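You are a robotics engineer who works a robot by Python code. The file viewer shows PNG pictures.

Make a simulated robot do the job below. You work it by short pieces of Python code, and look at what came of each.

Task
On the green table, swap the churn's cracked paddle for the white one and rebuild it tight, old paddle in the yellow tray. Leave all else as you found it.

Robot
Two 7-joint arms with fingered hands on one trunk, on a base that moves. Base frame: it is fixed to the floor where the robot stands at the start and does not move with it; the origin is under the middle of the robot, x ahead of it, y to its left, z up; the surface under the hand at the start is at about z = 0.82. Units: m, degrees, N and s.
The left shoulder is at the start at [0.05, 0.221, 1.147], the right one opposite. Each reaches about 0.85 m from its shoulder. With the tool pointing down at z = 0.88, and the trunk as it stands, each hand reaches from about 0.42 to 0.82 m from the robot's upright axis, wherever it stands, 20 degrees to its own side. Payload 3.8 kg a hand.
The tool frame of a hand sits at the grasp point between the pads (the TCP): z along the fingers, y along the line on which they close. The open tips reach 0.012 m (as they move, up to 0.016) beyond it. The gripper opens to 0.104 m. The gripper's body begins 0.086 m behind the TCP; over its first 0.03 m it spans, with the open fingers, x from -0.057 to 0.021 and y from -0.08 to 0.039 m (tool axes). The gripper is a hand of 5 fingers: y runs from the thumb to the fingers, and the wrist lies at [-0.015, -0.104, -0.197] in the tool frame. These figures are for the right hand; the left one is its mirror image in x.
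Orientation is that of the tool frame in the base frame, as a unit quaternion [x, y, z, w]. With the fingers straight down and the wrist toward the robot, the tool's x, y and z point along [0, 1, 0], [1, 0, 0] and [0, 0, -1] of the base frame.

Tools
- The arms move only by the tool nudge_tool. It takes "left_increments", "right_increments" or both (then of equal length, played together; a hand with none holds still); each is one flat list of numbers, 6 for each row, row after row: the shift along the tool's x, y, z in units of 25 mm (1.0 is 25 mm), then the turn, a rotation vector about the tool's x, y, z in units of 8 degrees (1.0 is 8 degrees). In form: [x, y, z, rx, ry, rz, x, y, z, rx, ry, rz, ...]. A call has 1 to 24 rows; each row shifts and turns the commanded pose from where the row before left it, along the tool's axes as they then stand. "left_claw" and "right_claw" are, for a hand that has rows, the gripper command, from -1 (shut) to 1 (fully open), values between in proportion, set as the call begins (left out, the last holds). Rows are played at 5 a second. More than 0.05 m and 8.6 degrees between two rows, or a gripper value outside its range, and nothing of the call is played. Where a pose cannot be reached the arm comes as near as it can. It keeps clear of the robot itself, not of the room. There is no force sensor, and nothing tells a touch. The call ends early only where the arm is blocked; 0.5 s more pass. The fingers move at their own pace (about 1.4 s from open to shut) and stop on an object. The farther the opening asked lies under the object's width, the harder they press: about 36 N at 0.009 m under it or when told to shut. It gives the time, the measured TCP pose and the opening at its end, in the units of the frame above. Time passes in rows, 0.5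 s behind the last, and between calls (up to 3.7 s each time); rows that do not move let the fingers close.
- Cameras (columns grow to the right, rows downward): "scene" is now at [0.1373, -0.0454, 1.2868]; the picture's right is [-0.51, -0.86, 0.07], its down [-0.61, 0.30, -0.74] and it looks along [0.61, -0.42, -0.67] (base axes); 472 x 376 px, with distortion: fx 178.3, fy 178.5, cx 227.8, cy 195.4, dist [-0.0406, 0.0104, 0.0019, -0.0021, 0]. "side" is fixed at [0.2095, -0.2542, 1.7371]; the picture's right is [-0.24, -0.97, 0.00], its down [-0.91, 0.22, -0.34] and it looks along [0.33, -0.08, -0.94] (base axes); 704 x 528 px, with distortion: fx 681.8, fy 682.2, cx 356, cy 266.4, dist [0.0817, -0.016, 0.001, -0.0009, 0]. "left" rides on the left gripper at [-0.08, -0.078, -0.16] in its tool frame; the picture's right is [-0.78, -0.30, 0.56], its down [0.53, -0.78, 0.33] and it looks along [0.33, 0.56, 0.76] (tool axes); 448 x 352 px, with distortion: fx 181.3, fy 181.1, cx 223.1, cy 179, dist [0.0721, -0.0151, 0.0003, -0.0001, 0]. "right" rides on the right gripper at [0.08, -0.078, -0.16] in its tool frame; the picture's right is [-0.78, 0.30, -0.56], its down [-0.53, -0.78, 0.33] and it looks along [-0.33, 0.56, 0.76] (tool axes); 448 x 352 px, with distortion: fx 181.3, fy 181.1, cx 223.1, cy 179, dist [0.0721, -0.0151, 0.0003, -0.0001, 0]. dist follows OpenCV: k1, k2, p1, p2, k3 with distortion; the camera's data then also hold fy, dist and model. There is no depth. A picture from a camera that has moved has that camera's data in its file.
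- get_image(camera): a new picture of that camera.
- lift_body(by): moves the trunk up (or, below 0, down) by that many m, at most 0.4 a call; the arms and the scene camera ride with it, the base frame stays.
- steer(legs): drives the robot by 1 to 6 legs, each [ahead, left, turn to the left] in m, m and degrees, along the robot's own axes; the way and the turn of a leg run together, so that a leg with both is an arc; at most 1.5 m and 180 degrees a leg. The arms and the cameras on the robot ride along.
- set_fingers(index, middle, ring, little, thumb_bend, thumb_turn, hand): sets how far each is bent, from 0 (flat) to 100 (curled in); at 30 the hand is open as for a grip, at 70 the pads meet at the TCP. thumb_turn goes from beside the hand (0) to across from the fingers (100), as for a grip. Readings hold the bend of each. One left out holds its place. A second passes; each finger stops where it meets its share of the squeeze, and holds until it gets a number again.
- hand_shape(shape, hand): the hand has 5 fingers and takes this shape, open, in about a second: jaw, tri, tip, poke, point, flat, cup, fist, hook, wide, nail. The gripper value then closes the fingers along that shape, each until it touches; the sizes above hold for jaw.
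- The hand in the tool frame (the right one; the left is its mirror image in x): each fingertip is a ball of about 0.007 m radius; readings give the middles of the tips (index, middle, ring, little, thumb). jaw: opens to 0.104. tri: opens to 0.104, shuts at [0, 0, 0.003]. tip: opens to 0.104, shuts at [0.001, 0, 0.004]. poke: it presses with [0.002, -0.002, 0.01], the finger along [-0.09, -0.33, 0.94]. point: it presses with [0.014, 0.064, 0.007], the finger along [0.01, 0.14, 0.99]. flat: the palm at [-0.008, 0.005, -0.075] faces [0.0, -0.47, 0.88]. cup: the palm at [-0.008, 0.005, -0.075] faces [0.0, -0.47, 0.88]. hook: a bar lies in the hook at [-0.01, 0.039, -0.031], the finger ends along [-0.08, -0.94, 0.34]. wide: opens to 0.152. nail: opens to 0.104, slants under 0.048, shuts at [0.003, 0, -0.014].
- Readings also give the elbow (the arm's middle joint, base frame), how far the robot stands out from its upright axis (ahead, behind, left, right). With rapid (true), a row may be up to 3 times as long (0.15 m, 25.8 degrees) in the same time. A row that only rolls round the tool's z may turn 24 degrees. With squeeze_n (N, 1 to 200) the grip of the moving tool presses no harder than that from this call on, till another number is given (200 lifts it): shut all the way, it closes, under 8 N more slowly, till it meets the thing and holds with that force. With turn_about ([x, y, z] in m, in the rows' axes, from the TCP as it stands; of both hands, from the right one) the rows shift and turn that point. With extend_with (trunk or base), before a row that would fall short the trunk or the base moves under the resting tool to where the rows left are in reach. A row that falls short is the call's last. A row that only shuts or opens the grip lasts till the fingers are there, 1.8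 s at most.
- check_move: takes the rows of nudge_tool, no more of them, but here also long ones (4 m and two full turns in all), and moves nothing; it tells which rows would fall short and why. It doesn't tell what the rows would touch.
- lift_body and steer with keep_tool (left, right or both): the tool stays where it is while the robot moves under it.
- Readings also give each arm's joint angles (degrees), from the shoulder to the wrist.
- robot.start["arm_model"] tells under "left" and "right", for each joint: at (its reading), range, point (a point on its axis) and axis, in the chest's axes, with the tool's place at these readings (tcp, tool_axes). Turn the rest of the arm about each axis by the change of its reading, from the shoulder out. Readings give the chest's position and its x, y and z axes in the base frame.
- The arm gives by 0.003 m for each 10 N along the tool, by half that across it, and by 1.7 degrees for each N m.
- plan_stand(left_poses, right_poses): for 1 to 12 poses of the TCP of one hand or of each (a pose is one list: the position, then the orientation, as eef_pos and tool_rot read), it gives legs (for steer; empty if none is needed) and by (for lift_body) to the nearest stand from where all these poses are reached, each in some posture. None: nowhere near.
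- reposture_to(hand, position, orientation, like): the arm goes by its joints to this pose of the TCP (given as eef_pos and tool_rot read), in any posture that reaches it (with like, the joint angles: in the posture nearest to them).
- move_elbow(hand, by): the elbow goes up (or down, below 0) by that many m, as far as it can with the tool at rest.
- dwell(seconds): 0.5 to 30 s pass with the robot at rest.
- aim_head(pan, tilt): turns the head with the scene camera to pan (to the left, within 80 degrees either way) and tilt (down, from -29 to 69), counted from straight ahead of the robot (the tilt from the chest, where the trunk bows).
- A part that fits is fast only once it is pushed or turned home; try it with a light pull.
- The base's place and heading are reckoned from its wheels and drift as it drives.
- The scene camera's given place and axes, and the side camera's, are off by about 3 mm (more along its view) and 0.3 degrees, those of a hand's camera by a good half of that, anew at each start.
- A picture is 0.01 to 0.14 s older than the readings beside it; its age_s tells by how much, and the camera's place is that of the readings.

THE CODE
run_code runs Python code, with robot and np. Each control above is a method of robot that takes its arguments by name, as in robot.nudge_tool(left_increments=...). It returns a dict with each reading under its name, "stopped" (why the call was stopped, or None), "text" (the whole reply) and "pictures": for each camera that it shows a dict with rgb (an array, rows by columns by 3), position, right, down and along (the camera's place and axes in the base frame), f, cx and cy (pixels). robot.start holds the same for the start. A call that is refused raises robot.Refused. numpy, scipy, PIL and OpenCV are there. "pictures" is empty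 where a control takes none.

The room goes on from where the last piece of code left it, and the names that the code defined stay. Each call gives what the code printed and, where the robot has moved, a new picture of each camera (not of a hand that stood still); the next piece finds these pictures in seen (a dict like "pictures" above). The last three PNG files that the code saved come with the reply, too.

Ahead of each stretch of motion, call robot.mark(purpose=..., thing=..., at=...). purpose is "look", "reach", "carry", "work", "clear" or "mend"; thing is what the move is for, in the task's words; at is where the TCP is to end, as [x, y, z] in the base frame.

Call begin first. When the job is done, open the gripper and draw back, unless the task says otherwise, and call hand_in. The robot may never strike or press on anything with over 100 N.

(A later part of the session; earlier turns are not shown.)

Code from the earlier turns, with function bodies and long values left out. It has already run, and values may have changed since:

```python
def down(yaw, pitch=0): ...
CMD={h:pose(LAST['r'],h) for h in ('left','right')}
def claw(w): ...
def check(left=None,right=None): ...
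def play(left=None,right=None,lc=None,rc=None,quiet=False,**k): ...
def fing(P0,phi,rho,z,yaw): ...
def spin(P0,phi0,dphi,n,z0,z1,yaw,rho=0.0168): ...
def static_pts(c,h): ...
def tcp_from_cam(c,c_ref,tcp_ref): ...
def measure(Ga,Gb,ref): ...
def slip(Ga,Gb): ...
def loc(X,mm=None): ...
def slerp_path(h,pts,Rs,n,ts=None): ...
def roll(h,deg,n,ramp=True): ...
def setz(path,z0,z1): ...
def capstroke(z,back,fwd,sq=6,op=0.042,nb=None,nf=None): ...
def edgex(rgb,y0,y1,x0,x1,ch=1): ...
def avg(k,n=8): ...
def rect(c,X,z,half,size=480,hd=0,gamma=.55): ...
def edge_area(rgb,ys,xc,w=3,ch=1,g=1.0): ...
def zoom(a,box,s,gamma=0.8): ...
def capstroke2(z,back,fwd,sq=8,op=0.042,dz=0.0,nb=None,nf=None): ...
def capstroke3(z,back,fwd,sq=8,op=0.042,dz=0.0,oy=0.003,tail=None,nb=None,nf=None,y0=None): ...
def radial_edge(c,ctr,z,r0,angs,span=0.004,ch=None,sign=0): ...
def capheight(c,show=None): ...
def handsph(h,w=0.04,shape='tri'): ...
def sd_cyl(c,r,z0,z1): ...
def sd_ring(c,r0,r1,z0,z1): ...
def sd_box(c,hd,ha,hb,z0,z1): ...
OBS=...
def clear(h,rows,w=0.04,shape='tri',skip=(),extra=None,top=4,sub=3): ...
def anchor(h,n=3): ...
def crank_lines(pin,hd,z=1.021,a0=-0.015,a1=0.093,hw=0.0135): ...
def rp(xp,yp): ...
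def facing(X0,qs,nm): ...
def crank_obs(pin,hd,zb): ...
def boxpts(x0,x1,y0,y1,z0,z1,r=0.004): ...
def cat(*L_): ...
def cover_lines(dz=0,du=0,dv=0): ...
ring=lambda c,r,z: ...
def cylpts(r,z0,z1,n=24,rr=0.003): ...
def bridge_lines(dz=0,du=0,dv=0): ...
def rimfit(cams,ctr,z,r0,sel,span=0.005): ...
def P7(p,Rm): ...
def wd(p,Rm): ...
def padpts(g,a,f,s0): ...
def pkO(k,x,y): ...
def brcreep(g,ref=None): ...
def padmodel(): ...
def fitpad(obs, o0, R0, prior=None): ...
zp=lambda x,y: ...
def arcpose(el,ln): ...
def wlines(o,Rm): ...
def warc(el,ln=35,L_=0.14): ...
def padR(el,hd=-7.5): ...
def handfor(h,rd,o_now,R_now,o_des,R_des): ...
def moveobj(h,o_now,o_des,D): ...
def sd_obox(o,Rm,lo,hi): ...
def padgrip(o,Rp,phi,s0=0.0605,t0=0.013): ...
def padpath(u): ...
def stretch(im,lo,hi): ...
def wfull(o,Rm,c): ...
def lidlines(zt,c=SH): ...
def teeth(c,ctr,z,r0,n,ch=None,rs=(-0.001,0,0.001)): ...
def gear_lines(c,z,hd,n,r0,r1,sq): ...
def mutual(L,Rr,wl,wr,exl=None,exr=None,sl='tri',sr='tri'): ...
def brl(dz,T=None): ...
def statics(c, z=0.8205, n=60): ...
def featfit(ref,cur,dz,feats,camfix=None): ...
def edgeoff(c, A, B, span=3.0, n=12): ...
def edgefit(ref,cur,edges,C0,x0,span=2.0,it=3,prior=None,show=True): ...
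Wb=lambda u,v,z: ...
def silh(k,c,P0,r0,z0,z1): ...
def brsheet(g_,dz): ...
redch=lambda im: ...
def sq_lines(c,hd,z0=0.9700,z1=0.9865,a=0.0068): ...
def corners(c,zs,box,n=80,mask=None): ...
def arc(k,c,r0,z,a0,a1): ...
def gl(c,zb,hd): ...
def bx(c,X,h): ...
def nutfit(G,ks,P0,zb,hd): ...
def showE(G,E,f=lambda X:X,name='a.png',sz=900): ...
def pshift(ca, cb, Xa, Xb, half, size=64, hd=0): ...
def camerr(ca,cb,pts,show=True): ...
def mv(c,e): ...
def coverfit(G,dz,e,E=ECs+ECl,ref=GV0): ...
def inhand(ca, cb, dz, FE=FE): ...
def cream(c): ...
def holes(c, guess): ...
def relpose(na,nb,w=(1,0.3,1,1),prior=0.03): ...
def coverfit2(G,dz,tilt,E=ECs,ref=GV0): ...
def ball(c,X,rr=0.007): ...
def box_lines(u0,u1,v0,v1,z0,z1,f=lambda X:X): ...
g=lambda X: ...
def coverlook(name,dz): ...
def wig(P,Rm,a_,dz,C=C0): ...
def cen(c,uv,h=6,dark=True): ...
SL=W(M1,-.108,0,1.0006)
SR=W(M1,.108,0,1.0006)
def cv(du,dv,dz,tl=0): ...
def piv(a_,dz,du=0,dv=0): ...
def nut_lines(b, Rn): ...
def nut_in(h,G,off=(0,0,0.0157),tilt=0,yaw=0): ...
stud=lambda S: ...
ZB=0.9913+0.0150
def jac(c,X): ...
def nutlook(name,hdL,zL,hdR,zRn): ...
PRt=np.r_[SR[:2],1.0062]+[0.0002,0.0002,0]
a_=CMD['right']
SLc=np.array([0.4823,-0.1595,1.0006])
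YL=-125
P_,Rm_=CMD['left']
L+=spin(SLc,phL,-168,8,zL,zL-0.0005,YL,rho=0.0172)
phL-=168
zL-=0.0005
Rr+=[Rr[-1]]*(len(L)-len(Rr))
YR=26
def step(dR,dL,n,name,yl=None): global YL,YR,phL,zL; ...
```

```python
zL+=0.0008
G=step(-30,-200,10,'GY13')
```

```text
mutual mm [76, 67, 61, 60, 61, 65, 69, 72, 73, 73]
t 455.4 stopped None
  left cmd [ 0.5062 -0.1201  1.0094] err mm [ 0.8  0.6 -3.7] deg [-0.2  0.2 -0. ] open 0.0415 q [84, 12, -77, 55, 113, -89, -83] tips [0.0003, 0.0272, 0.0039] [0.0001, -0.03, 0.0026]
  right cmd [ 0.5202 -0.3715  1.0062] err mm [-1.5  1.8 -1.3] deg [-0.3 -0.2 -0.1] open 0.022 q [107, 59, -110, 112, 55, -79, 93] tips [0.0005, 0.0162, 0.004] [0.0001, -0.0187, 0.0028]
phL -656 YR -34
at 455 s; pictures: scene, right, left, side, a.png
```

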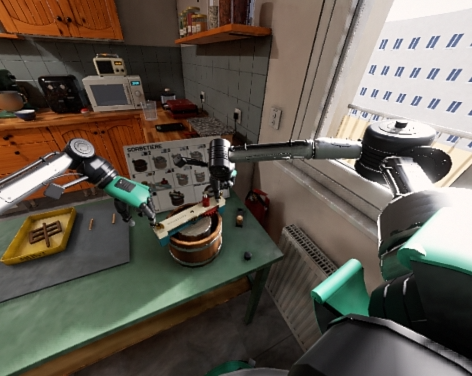

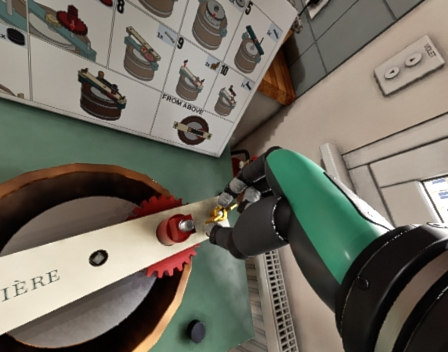

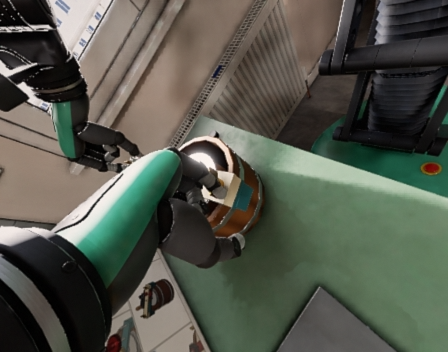

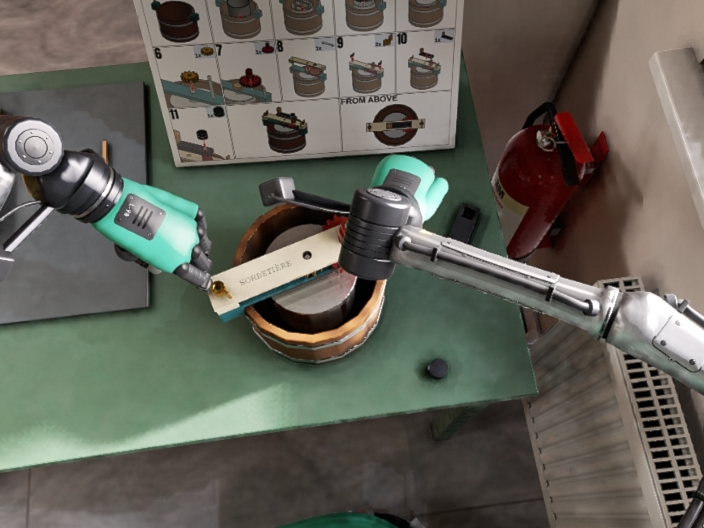

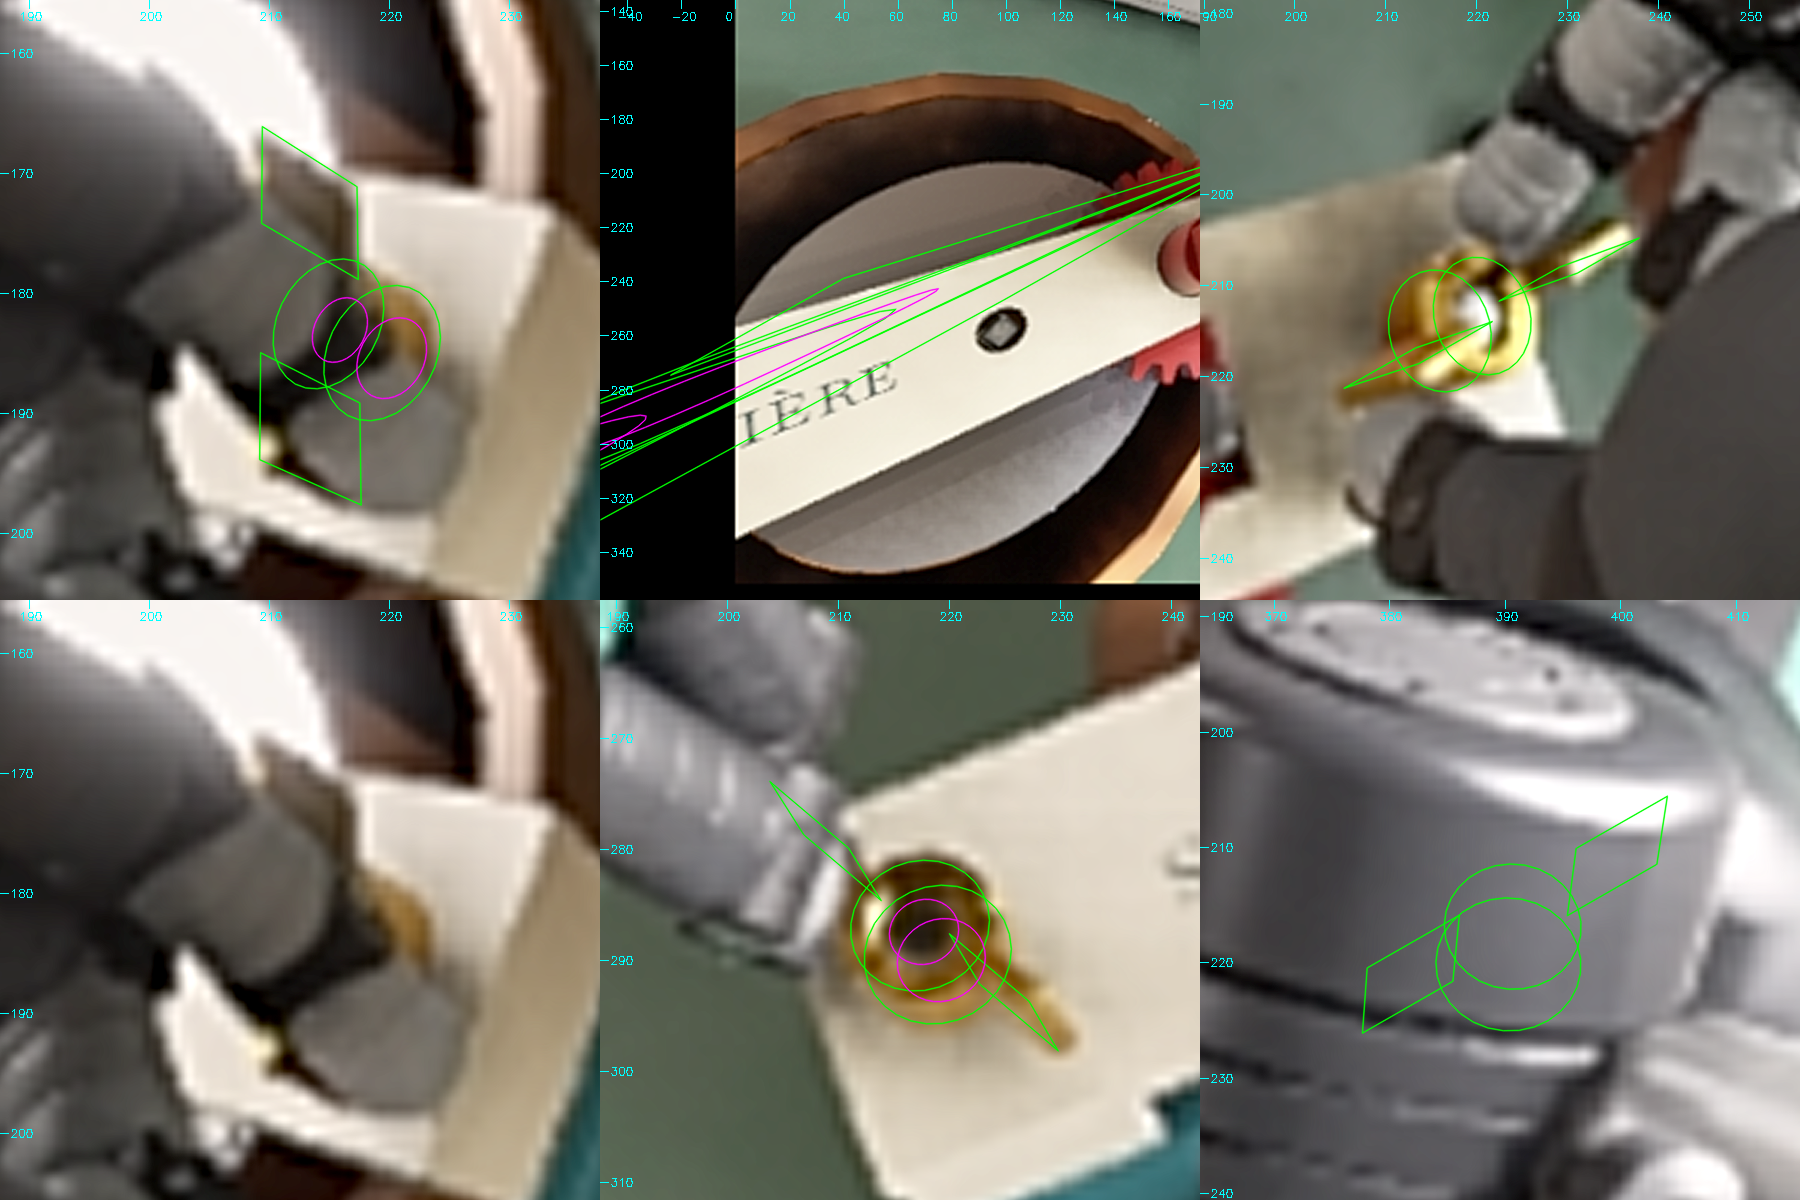

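```python
zL+=0.0008
G=step(-25,-170,9,'GY14')
```

```text
mutual mm [67, 62, 57, 53, 51, 49, 48, 48, 50]
t 457.7 stopped None
  left cmd [ 0.4939 -0.1521  1.0097] err mm [ 0.2 -1.6 -2.9] deg [-0.2  0.1  0.1] open 0.0457 q [84, 9, -77, 56, 112, -87, -79] tips [-0.0002, 0.0305, 0.0046] [0.0001, -0.03, 0.0026]
  right cmd [ 0.5202 -0.3715  1.0062] err mm [ 0.   1.3 -2.6] deg [-0.1 -0.1 -0.1] open 0.0215 q [105, 50, -109, 105, 60, -94, 114] tips [0.0, 0.0179, 0.0043] [0.0001, -0.0187, 0.0028]
phL -826 YR -59
at 458 s; pictures: scene, right, left, side, a.png
```

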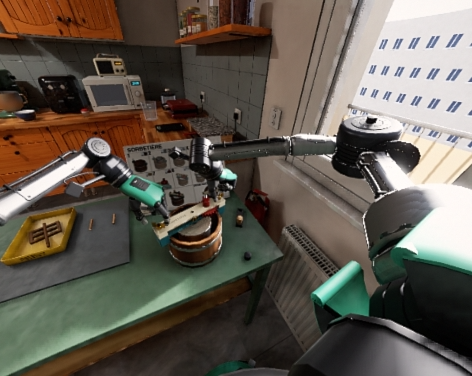

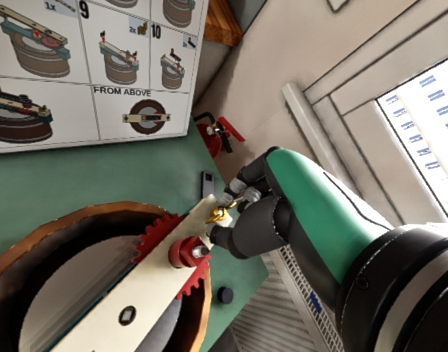

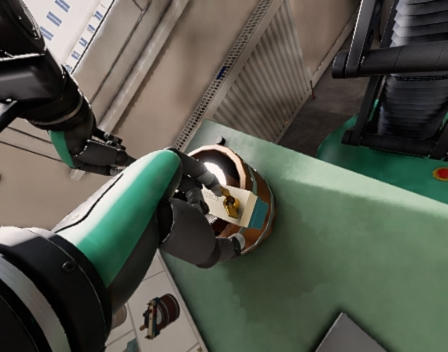

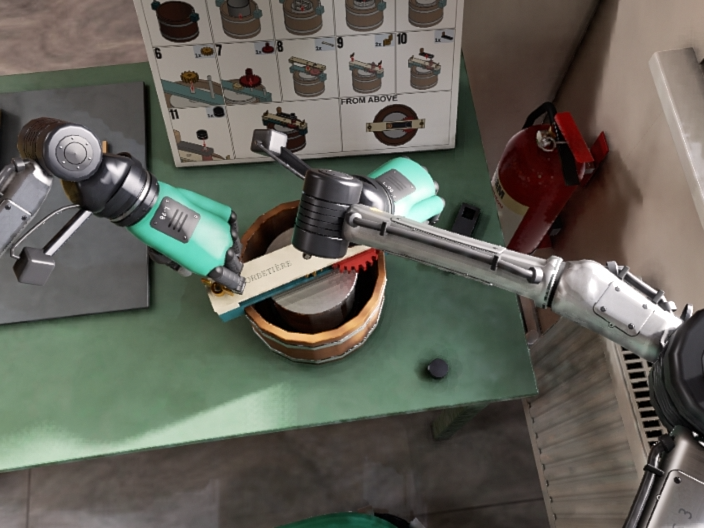

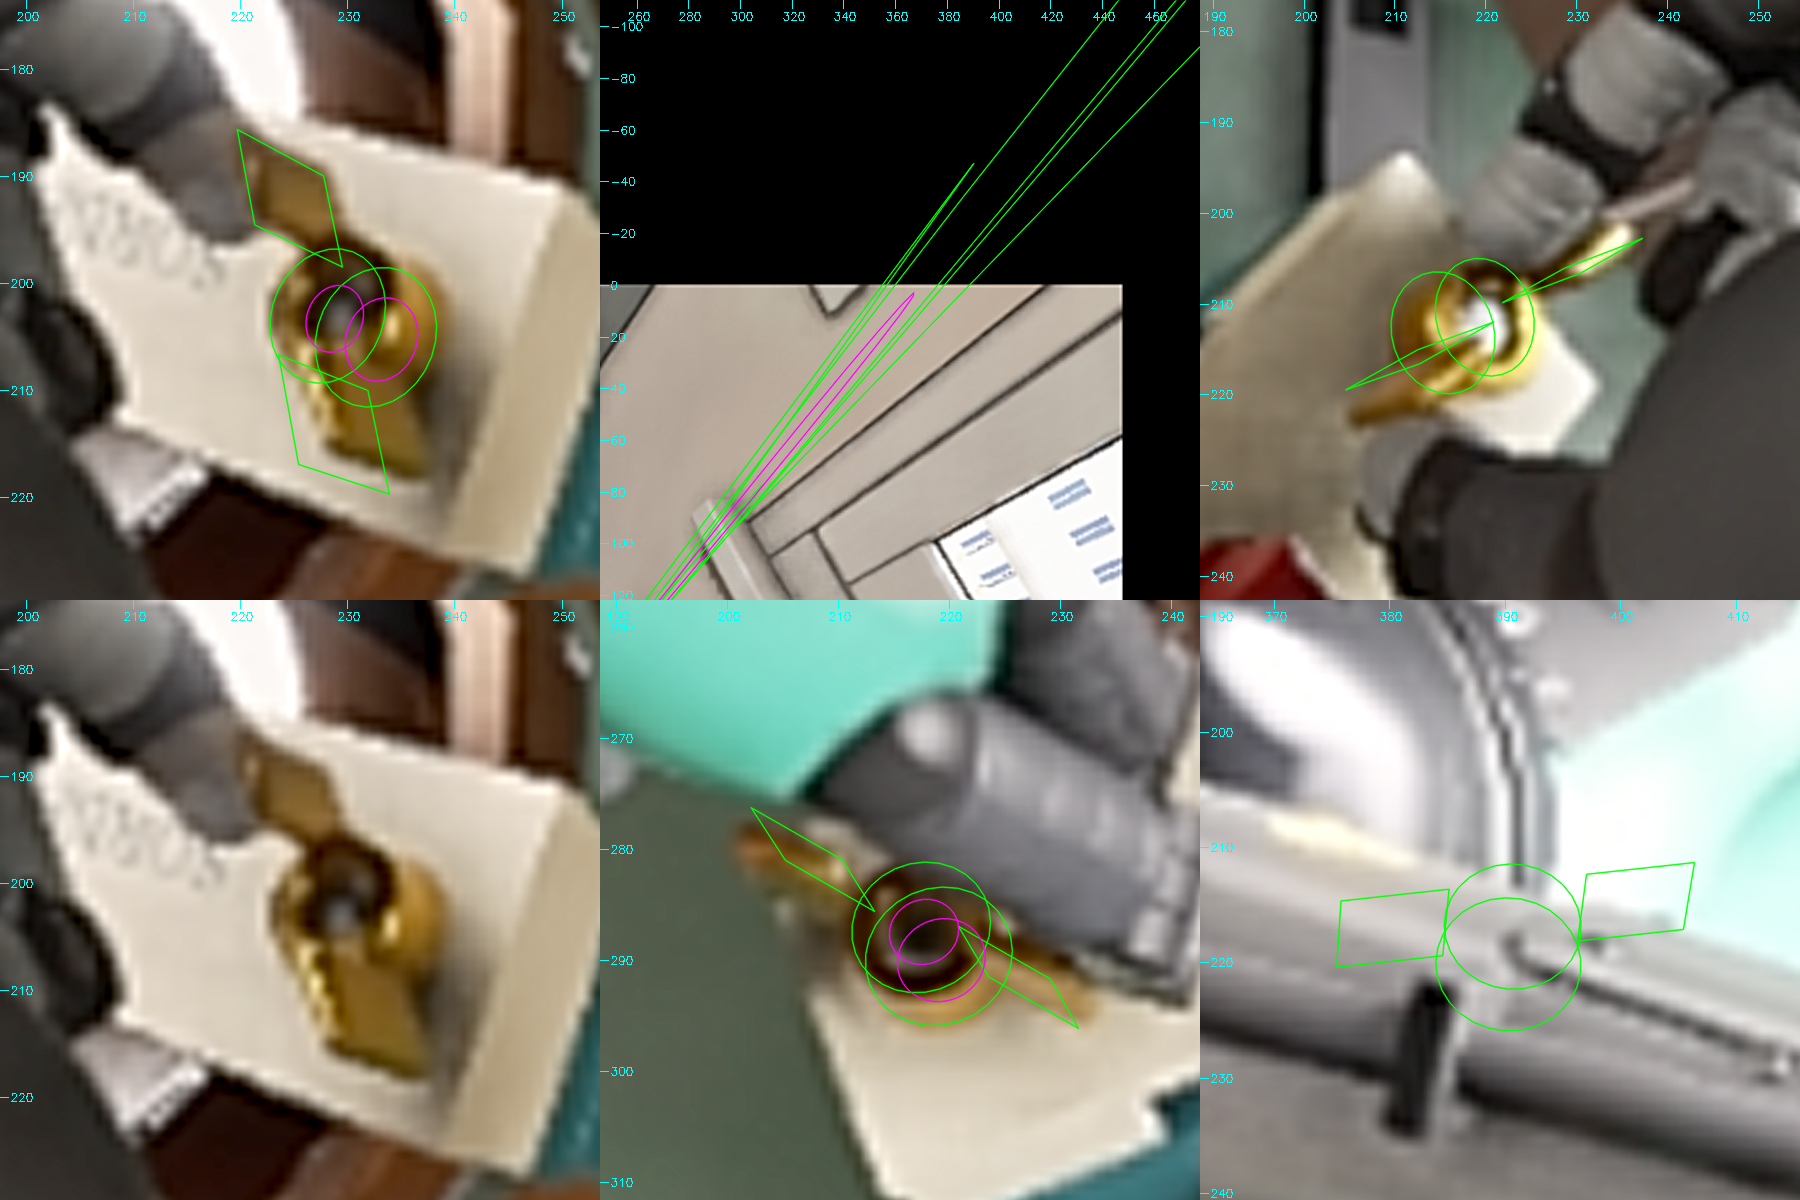

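```python
G=step(-20,-130,7,'GY15')
```

```text
mutual mm [59, 69, 76, 76, 77, 81, 84]
t 459.5 stopped None
  left cmd [ 0.4891 -0.1213  1.0093] err mm [ 0.4  0.7 -3.6] deg [-0.2  0.2  0.1] open 0.0431 q [83, 15, -78, 63, 113, -87, -79] tips [-0.0001, 0.0299, 0.0038] [0.0001, -0.03, 0.0026]
  right cmd [ 0.5202 -0.3715  1.0062] err mm [-0.4  1.8 -1.9] deg [-0.1 -0.4 -0.2] open 0.0208 q [102, 44, -106, 96, 66, -104, 129] tips [-0.0001, 0.0172, 0.004] [0.0001, -0.0187, 0.0028]
phL -956 YR -79
at 460 s; pictures: scene, right, left, side, a.png
```

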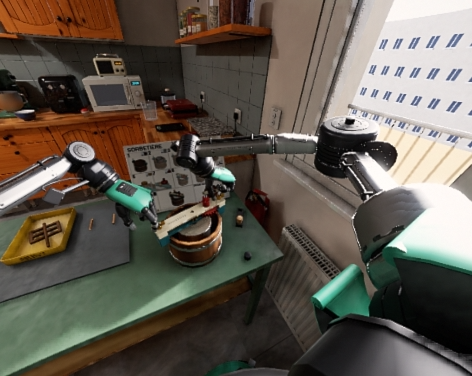

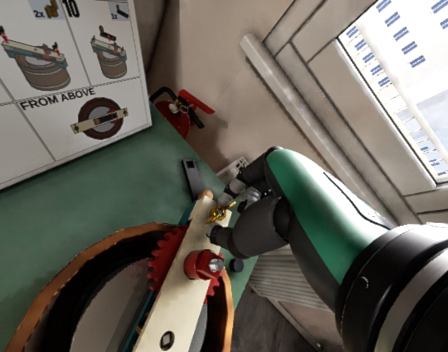

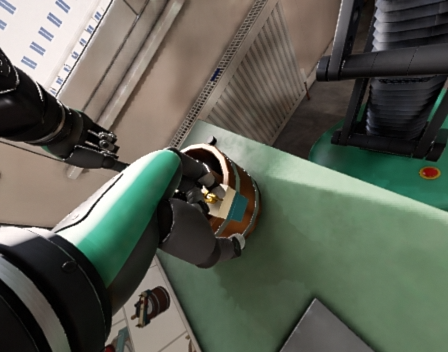

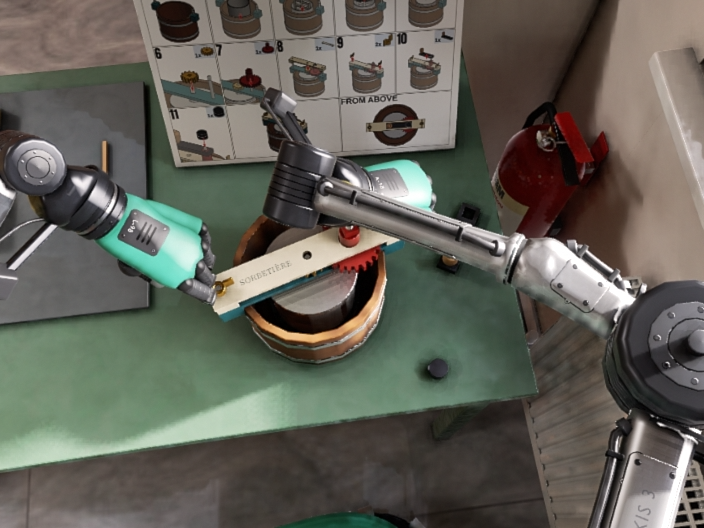

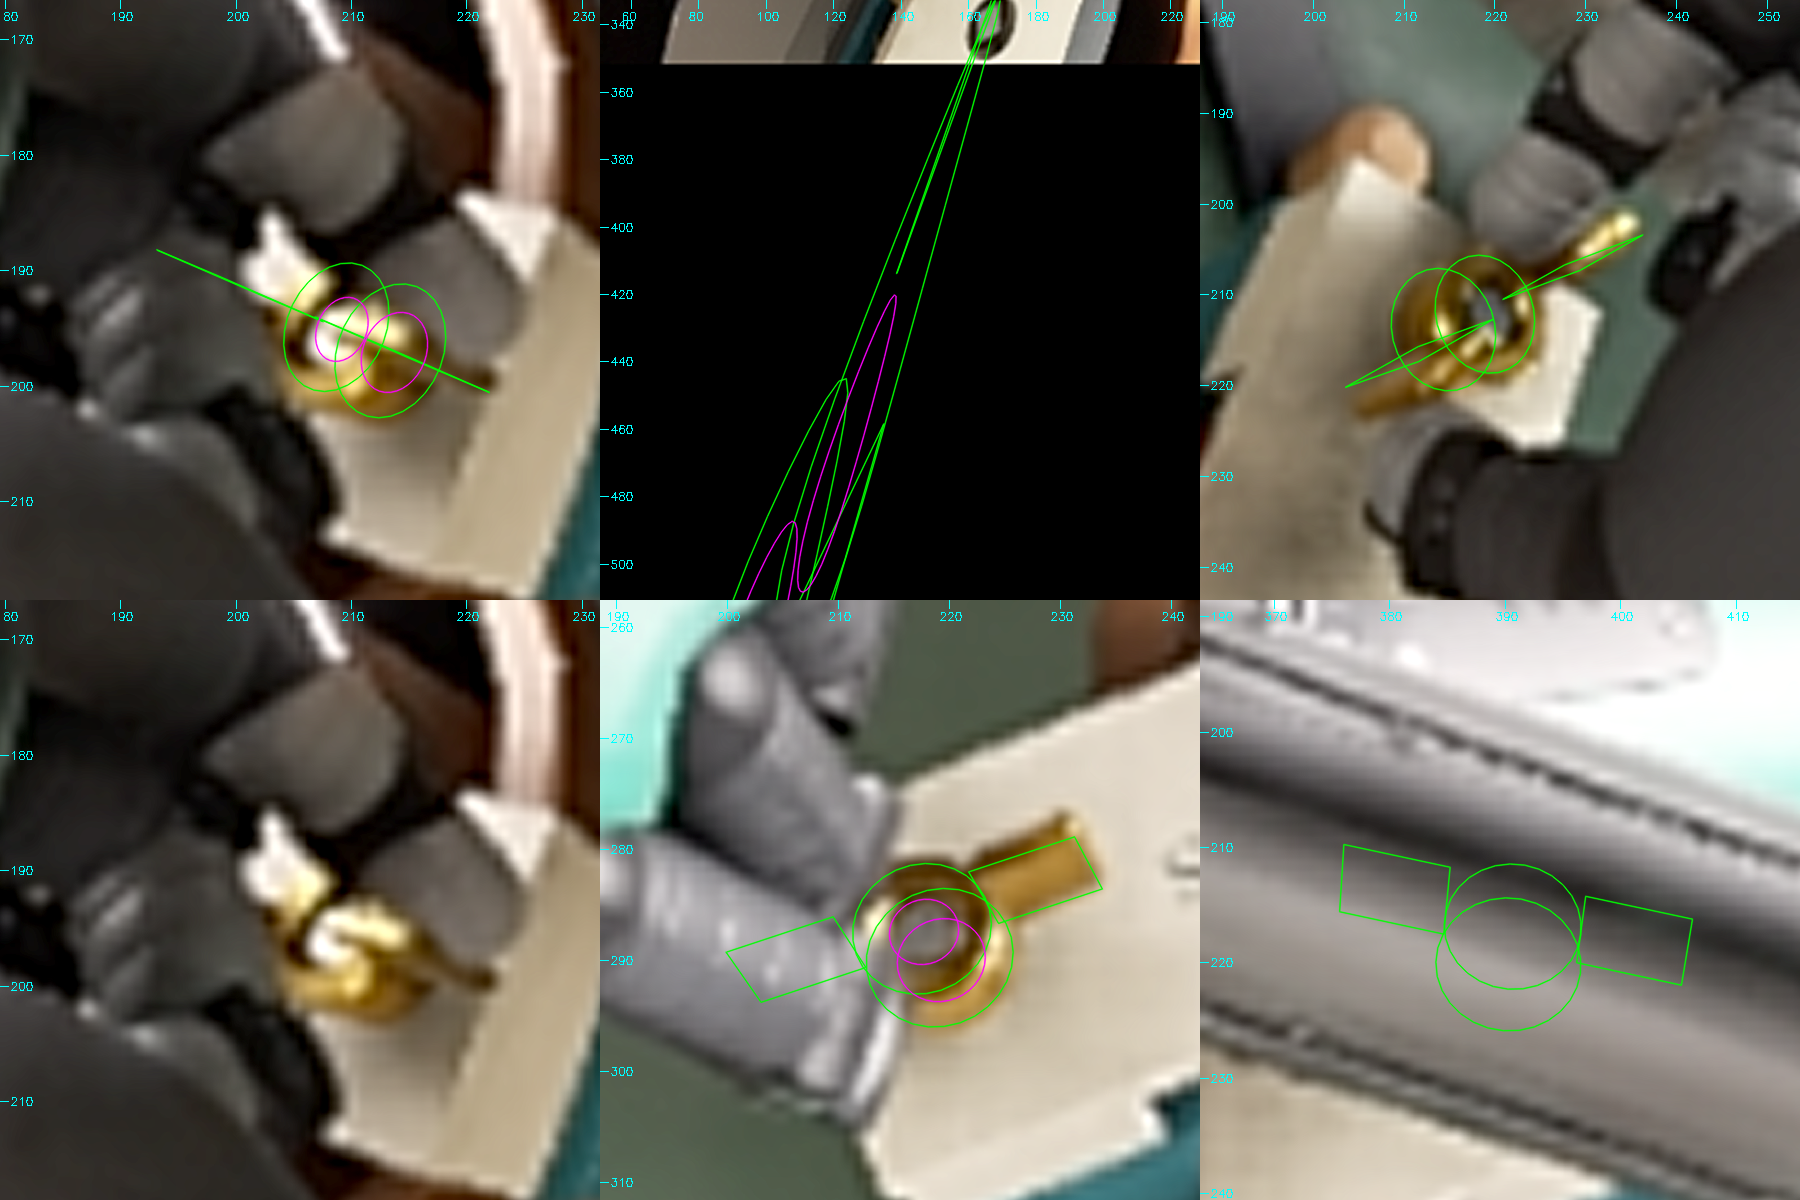

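```python
P_,Rm_=CMD['right']; Pu=P_+[0,0,0.0235]; Pd=P_+[0,-0.0005,0.001]
Rr=[(P_+[0,0,0.004],down(-72)),(P_+[0,0,0.015],down(-66)),(Pu,down(-58))]+[(Pu,down(a_)) for a_ in np.linspace(-58,104,9)[1:]]+[(Pd+[0,0,0.014],down(110)),(Pd+[0,0,0.004],down(112)),(Pd,down(112))]
n=len(Rr); dL=-114; y1=-10
L=[fing(SLc,phL+dL*i/n,0.0172,zL-0.0003*i/n,YL+(y1-YL)*i/n) for i in range(1,n+1)]
OBS['nutRs']=sd_box(SR,-108,0.018,0.0022,0.9955,1.012); OBS['nutRh']=sd_cyl(SR,0.0075,0.9913,1.001); OBS.pop('nutLs')
clear('right',[(p-[0,0,0.002],Rm) for p,Rm in Rr[1:]],0.021,'tip',top=5); mutual(L,Rr,0.044,0.02,sl='tip',sr='tip'); check(L,Rr)
```

```text
right clear: [('nutRs', 1, 'thumb', 10.3), ('nutRh', 2, 'finger', 12.0), ('cover', 3, 'finger', 12.0), ('studR', 6, 'finger', 12.0), ('hub', 7, 'finger', 12.0)]
mutual mm [97, 99, 100, 102, 114, 141, 177, 170, 158, 153, 153, 153, 153, 149]
{'left_increments': (14, np.float64(6.4), np.float64(8.2)), 'right_increments': (14, np.float64(11.0), np.float64(20.3))}
every row is in reach
left fingertips at the last pose, as now bent (base frame): [[0.498, -0.157, 1.003], [0.468, -0.142, 1.054], [0.468, -0.126, 1.062], [0.469, -0.115, 1.068], [0.441, -0.146, 1.003]]
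right fingertips at the last pose, as now bent (base frame): [[0.513, -0.355, 1.001], [0.528, -0.371, 1.052], [0.545, -0.368, 1.061], [0.557, -0.364, 1.068], [0.526, -0.387, 1.003]]
at 460 s; pictures: scene, side
```

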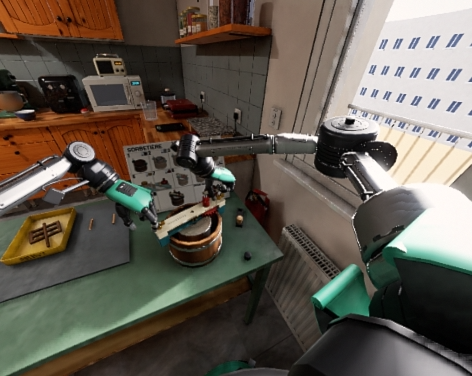

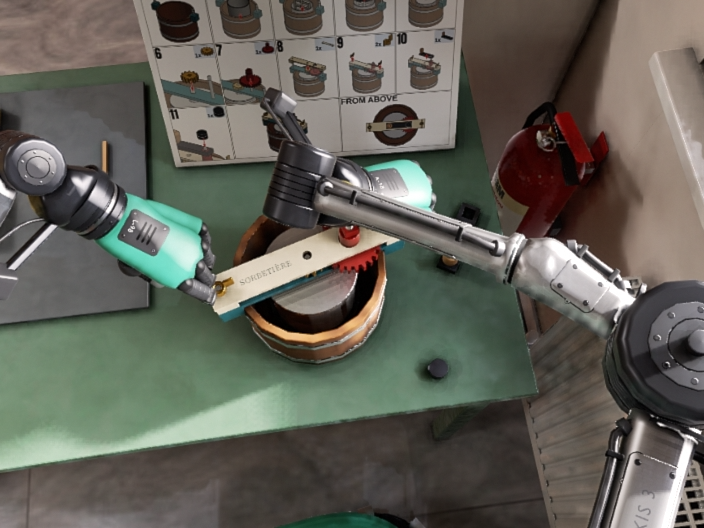

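```python
Rr=[(P_+[0,0,0.004],down(-72)),(P_+[0,0,0.015],down(-66)),(Pu,down(-58))]+[(Pu,down(a_)) for a_ in np.linspace(-58,114,9)[1:]]+[(Pd+[0,0,0.014],down(120)),(Pd+[0,0,0.004],down(121)),(Pd,down(116))]+[(Pd,down(a_)) for a_ in (102,88,78,72)]
n=len(Rr)
L=[fing(SLc,phL+dL*i/n,0.0172,zL-0.0003*i/n,YL+(y1-YL)*i/n) for i in range(1,n+1)]
clear('right',[(p-[0,0,0.002],Rm) for p,Rm in Rr[1:14]],0.021,'tip',top=4); mutual(L,Rr,0.044,0.02,sl='tip',sr='tip')
robot.mark(purpose='work',thing='both wing nuts',at=list(Pd.round(4)))
r=play(L,Rr); phL+=dL; zL-=0.0003; YL=y1; YR=72
G=nutlook('GY16',phL-28,0.9918,YR-33,0.9913)
```

```text
right clear: [('nutRh', 2, 'finger', 12.0), ('nutRs', 2, 'thumb', 12.0), ('cover', 3, 'finger', 12.0), ('studR', 6, 'finger', 12.0)]
mutual mm [97, 97, 98, 98, 116, 148, 183, 169, 158, 153, 156, 156, 153, 155, 152, 151, 151, 152]
t 464.0 stopped None
  left cmd [ 0.4706 -0.1518  1.009 ] err mm [ 0.9  1.  -2.1] deg [-0.  -0.3  0.2] open 0.0428 q [89, 22, -91, 106, 49, -80, 78] tips [-0.0001, 0.0299, 0.0038] [0.0001, -0.03, 0.0026]
  right cmd [ 0.5202 -0.372   1.0072] err mm [-0.2  0.9 -1.4] deg [-0.2  0.  -0.1] open 0.0207 q [97, 63, -100, 84, 124, -62, -61] tips [-0.0001, 0.0172, 0.004] [0.0001, -0.0187, 0.0028]
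at 464 s; pictures: scene, right, left, side, a.png
```

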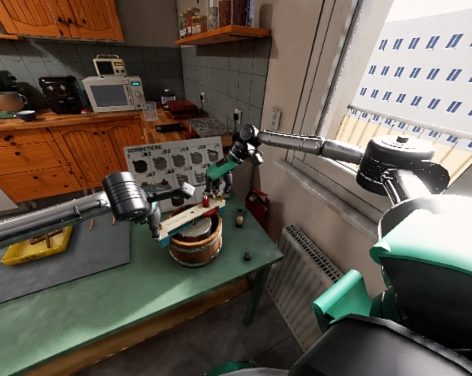

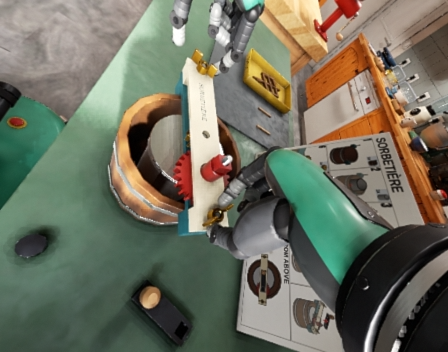

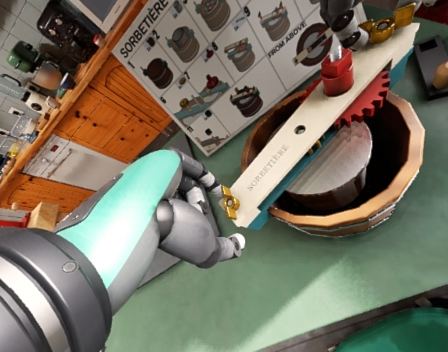

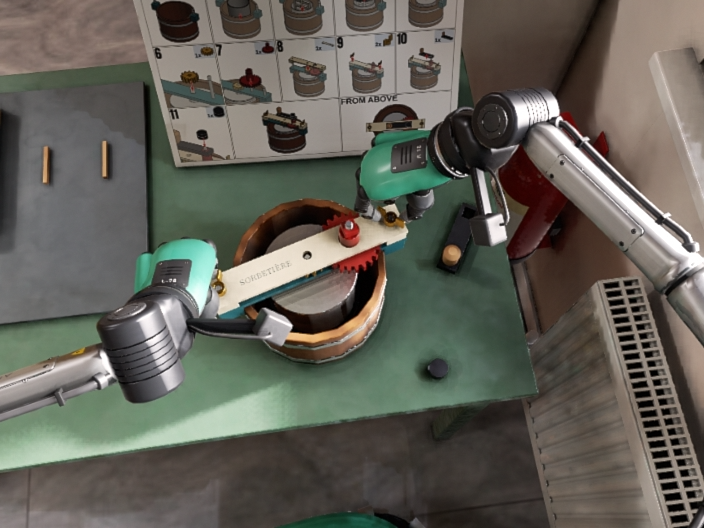

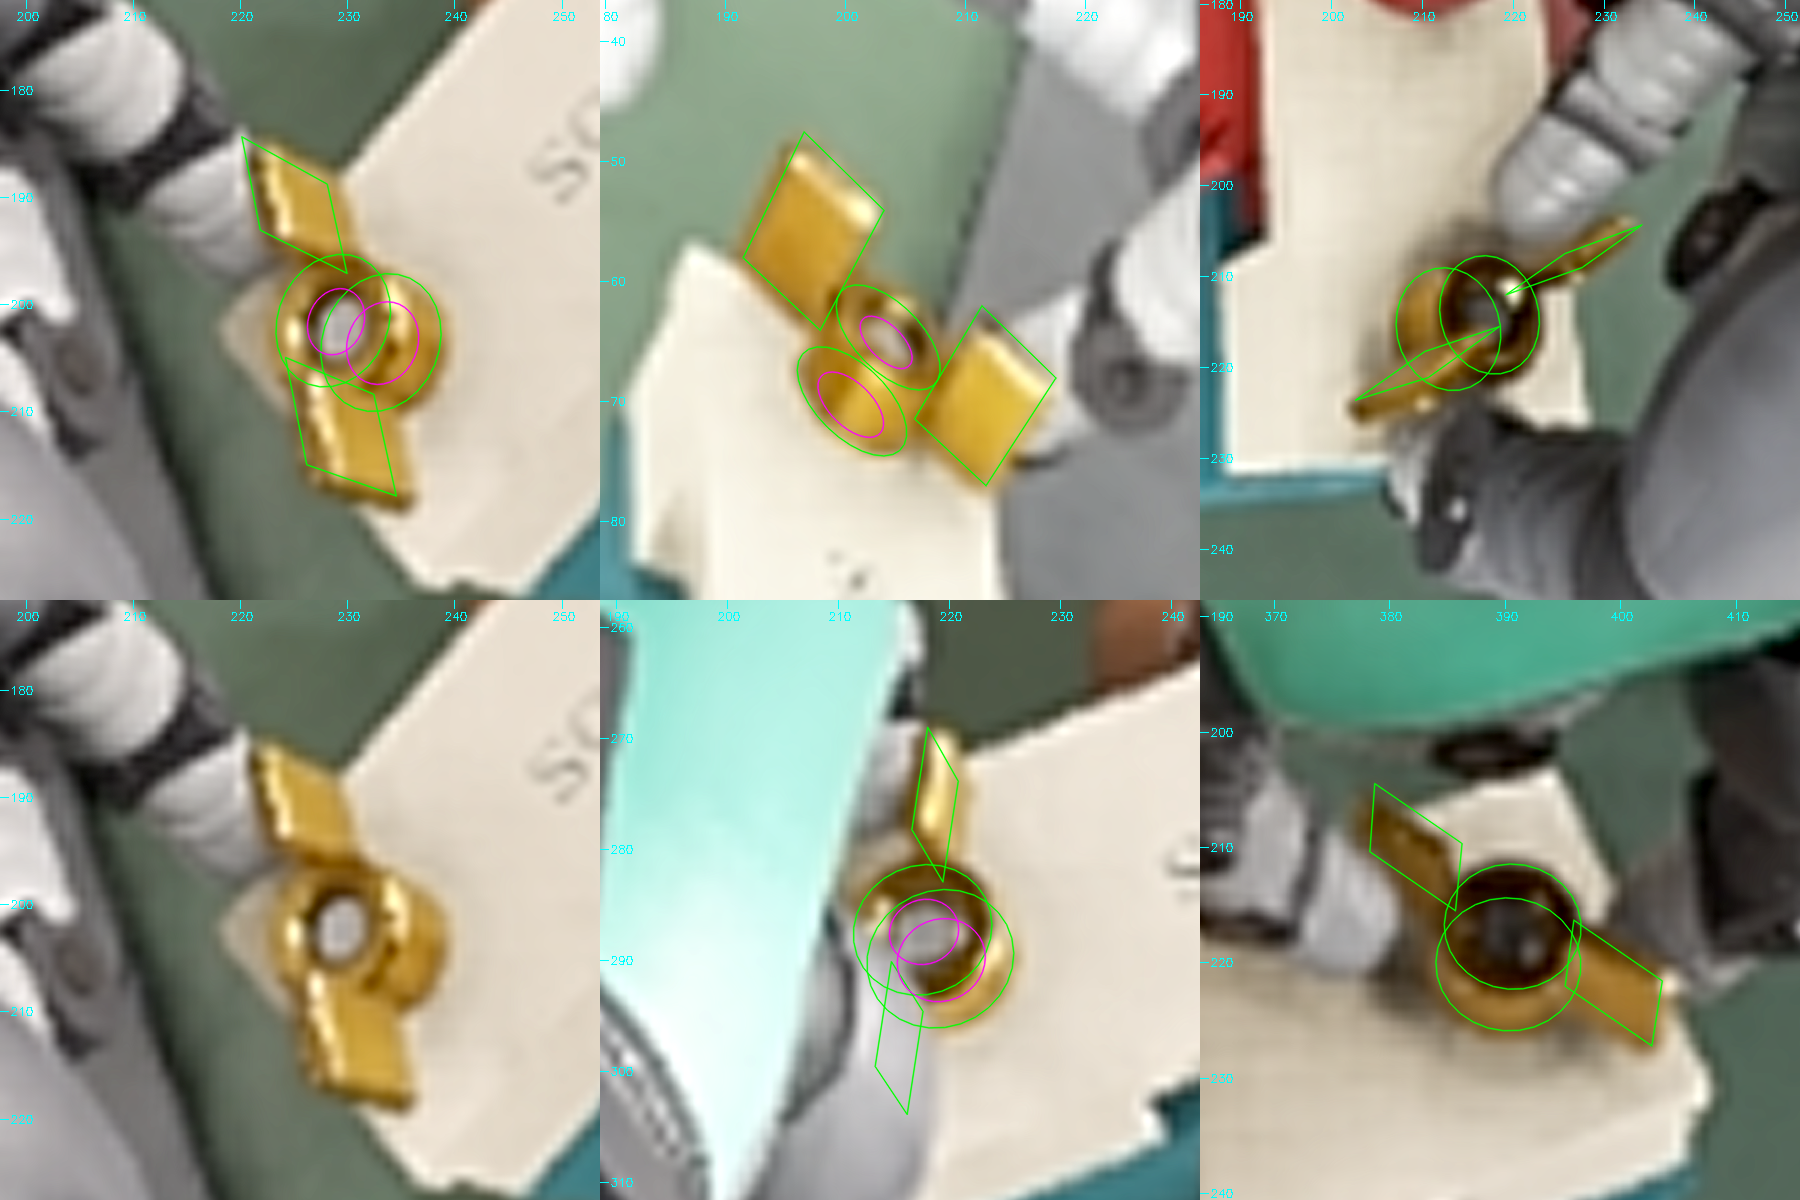

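```python
PLt=np.r_[SLc[:2],1.0078]+[-0.0003,0,0]
a_=CMD['left']; L=[(a_[0]+(PLt-a_[0])*t_,down(yw)) for t_,yw in ((0.15,-2),(0.4,6),(0.7,14),(0.92,21),(1,24))]
Rr=roll('right',-30,5,ramp=False); YR=42; YL=24
mutual(L,Rr,0.044,0.02,sl='tip',sr='tip')
r=play(L,Rr,lc=claw(0.020))
G=nutlook('GY17',-18,0.9918,YR-31,0.9913)
```

```text
mutual mm [129, 102, 78, 61, 48]
t 465.5 stopped None
  left cmd [ 0.482  -0.1595  1.0078] err mm [-0.5  0.4 -0.3] deg [-0.4 -0.4  0.2] open 0.0192 q [88, 8, -90, 93, 49, -101, 105] tips [-0.001, 0.0132, 0.0031] [-0.0002, -0.0125, 0.0024]
  right cmd [ 0.5202 -0.372   1.0072] err mm [-0.7  1.5 -0.3] deg [-0.  -0.1 -0.2] open 0.0206 q [101, 70, -104, 100, 102, -47, -18] tips [-0.0001, 0.0172, 0.004] [0.0001, -0.0187, 0.0028]
at 465 s; pictures: scene, right, left, side, a.png
```

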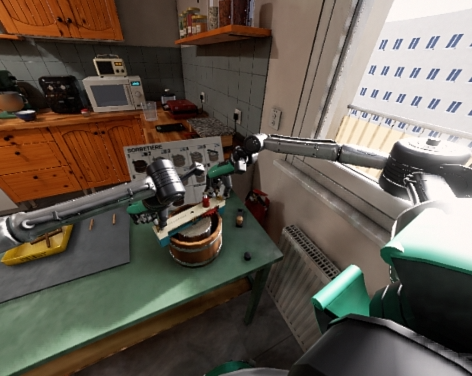

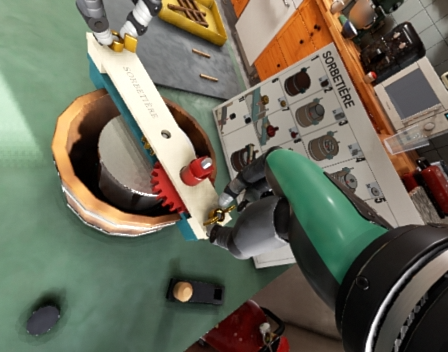

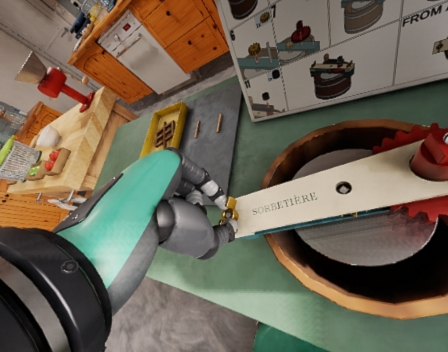

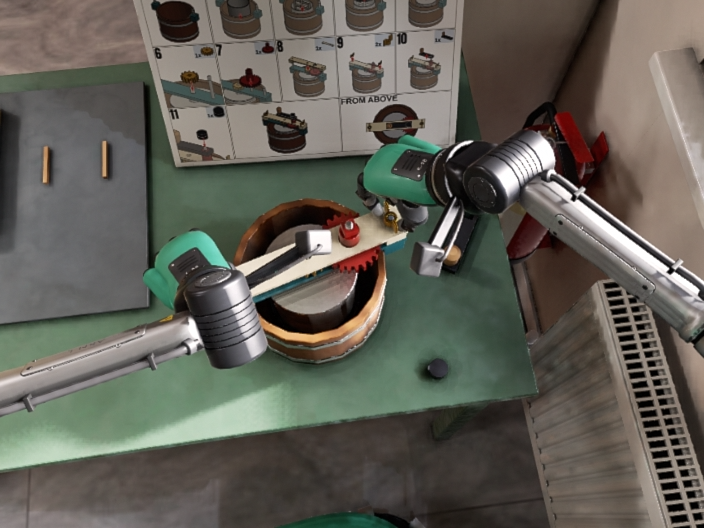

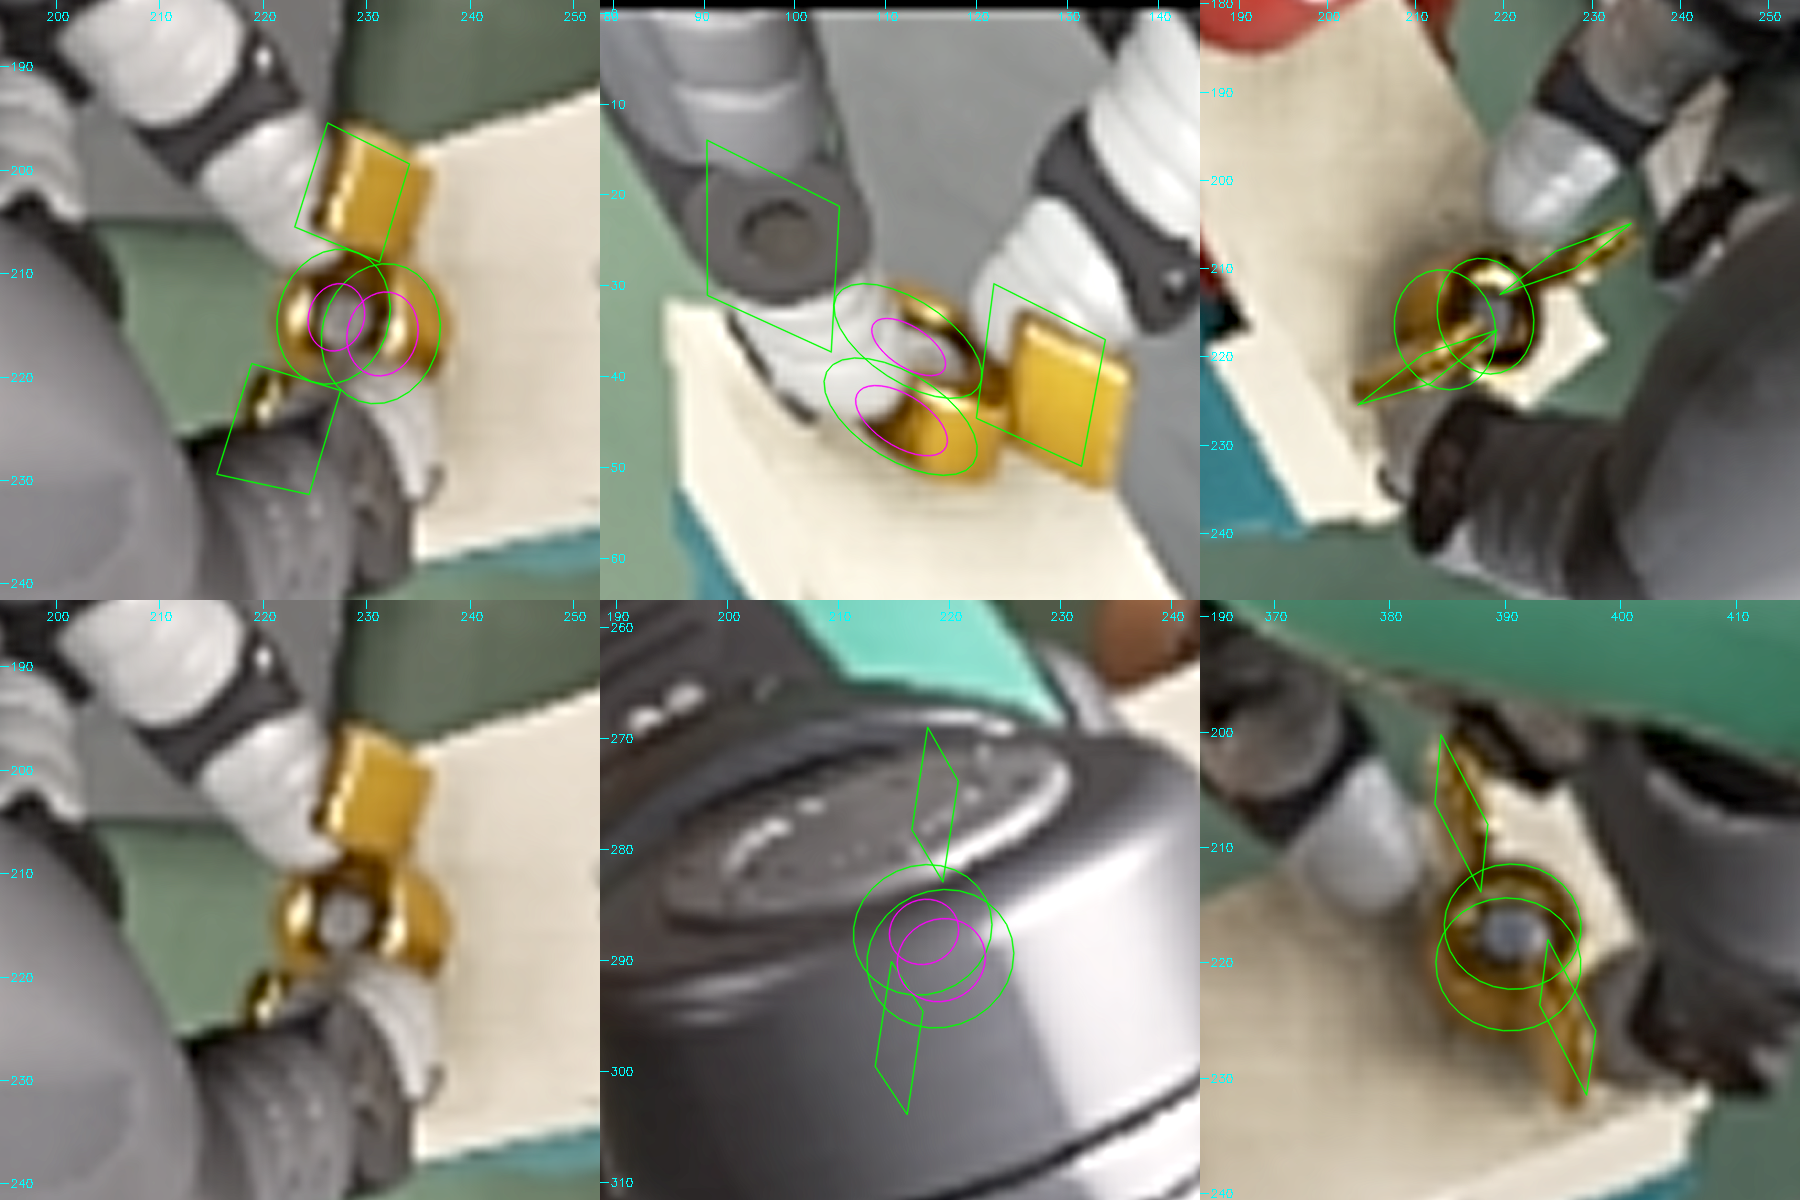

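```python
def twist(dL,dR,name,n=None,lagL=36,lagR=33):
    global YL,YR
    n=n or int(max(abs(dL)/17,abs(dR)/8))+1
    L=roll('left',dL,n) if dL else None; Rr=roll('right',dR,n) if dR else None
    if L and Rr: mutual(L,Rr,0.02,0.02,sl='tip',sr='tip')
    r=play(L,Rr); YL+=dL; YR+=dR; print('YL',YL,'YR',YR)
    return nutlook(name,YL-lagL,0.9913,YR-lagR,0.9913)
G=twist(-100,-30,'GY18')
```

```text
mutual mm [46, 56, 85, 120, 121, 113]
t 467.2 stopped None
  left cmd [ 0.482  -0.1595  1.0078] err mm [-0.8  0.9 -0.8] deg [-0.2  0.1 -0.2] open 0.0161 q [85, 26, -84, 90, 92, -56, -15] tips [0.0001, 0.0161, 0.0034] [0.0008, -0.0151, 0.0029]
  right cmd [ 0.5202 -0.372   1.0072] err mm [ 0.2  0.1 -0.5] deg [-0.1 -0.1 -0.1] open 0.0193 q [107, 71, -110, 110, 71, -49, 35] tips [-0.0001, 0.0172, 0.004] [0.0001, -0.0187, 0.0028]
YL -76 YR 12
at 467 s; pictures: scene, right, left, side, a.png
```

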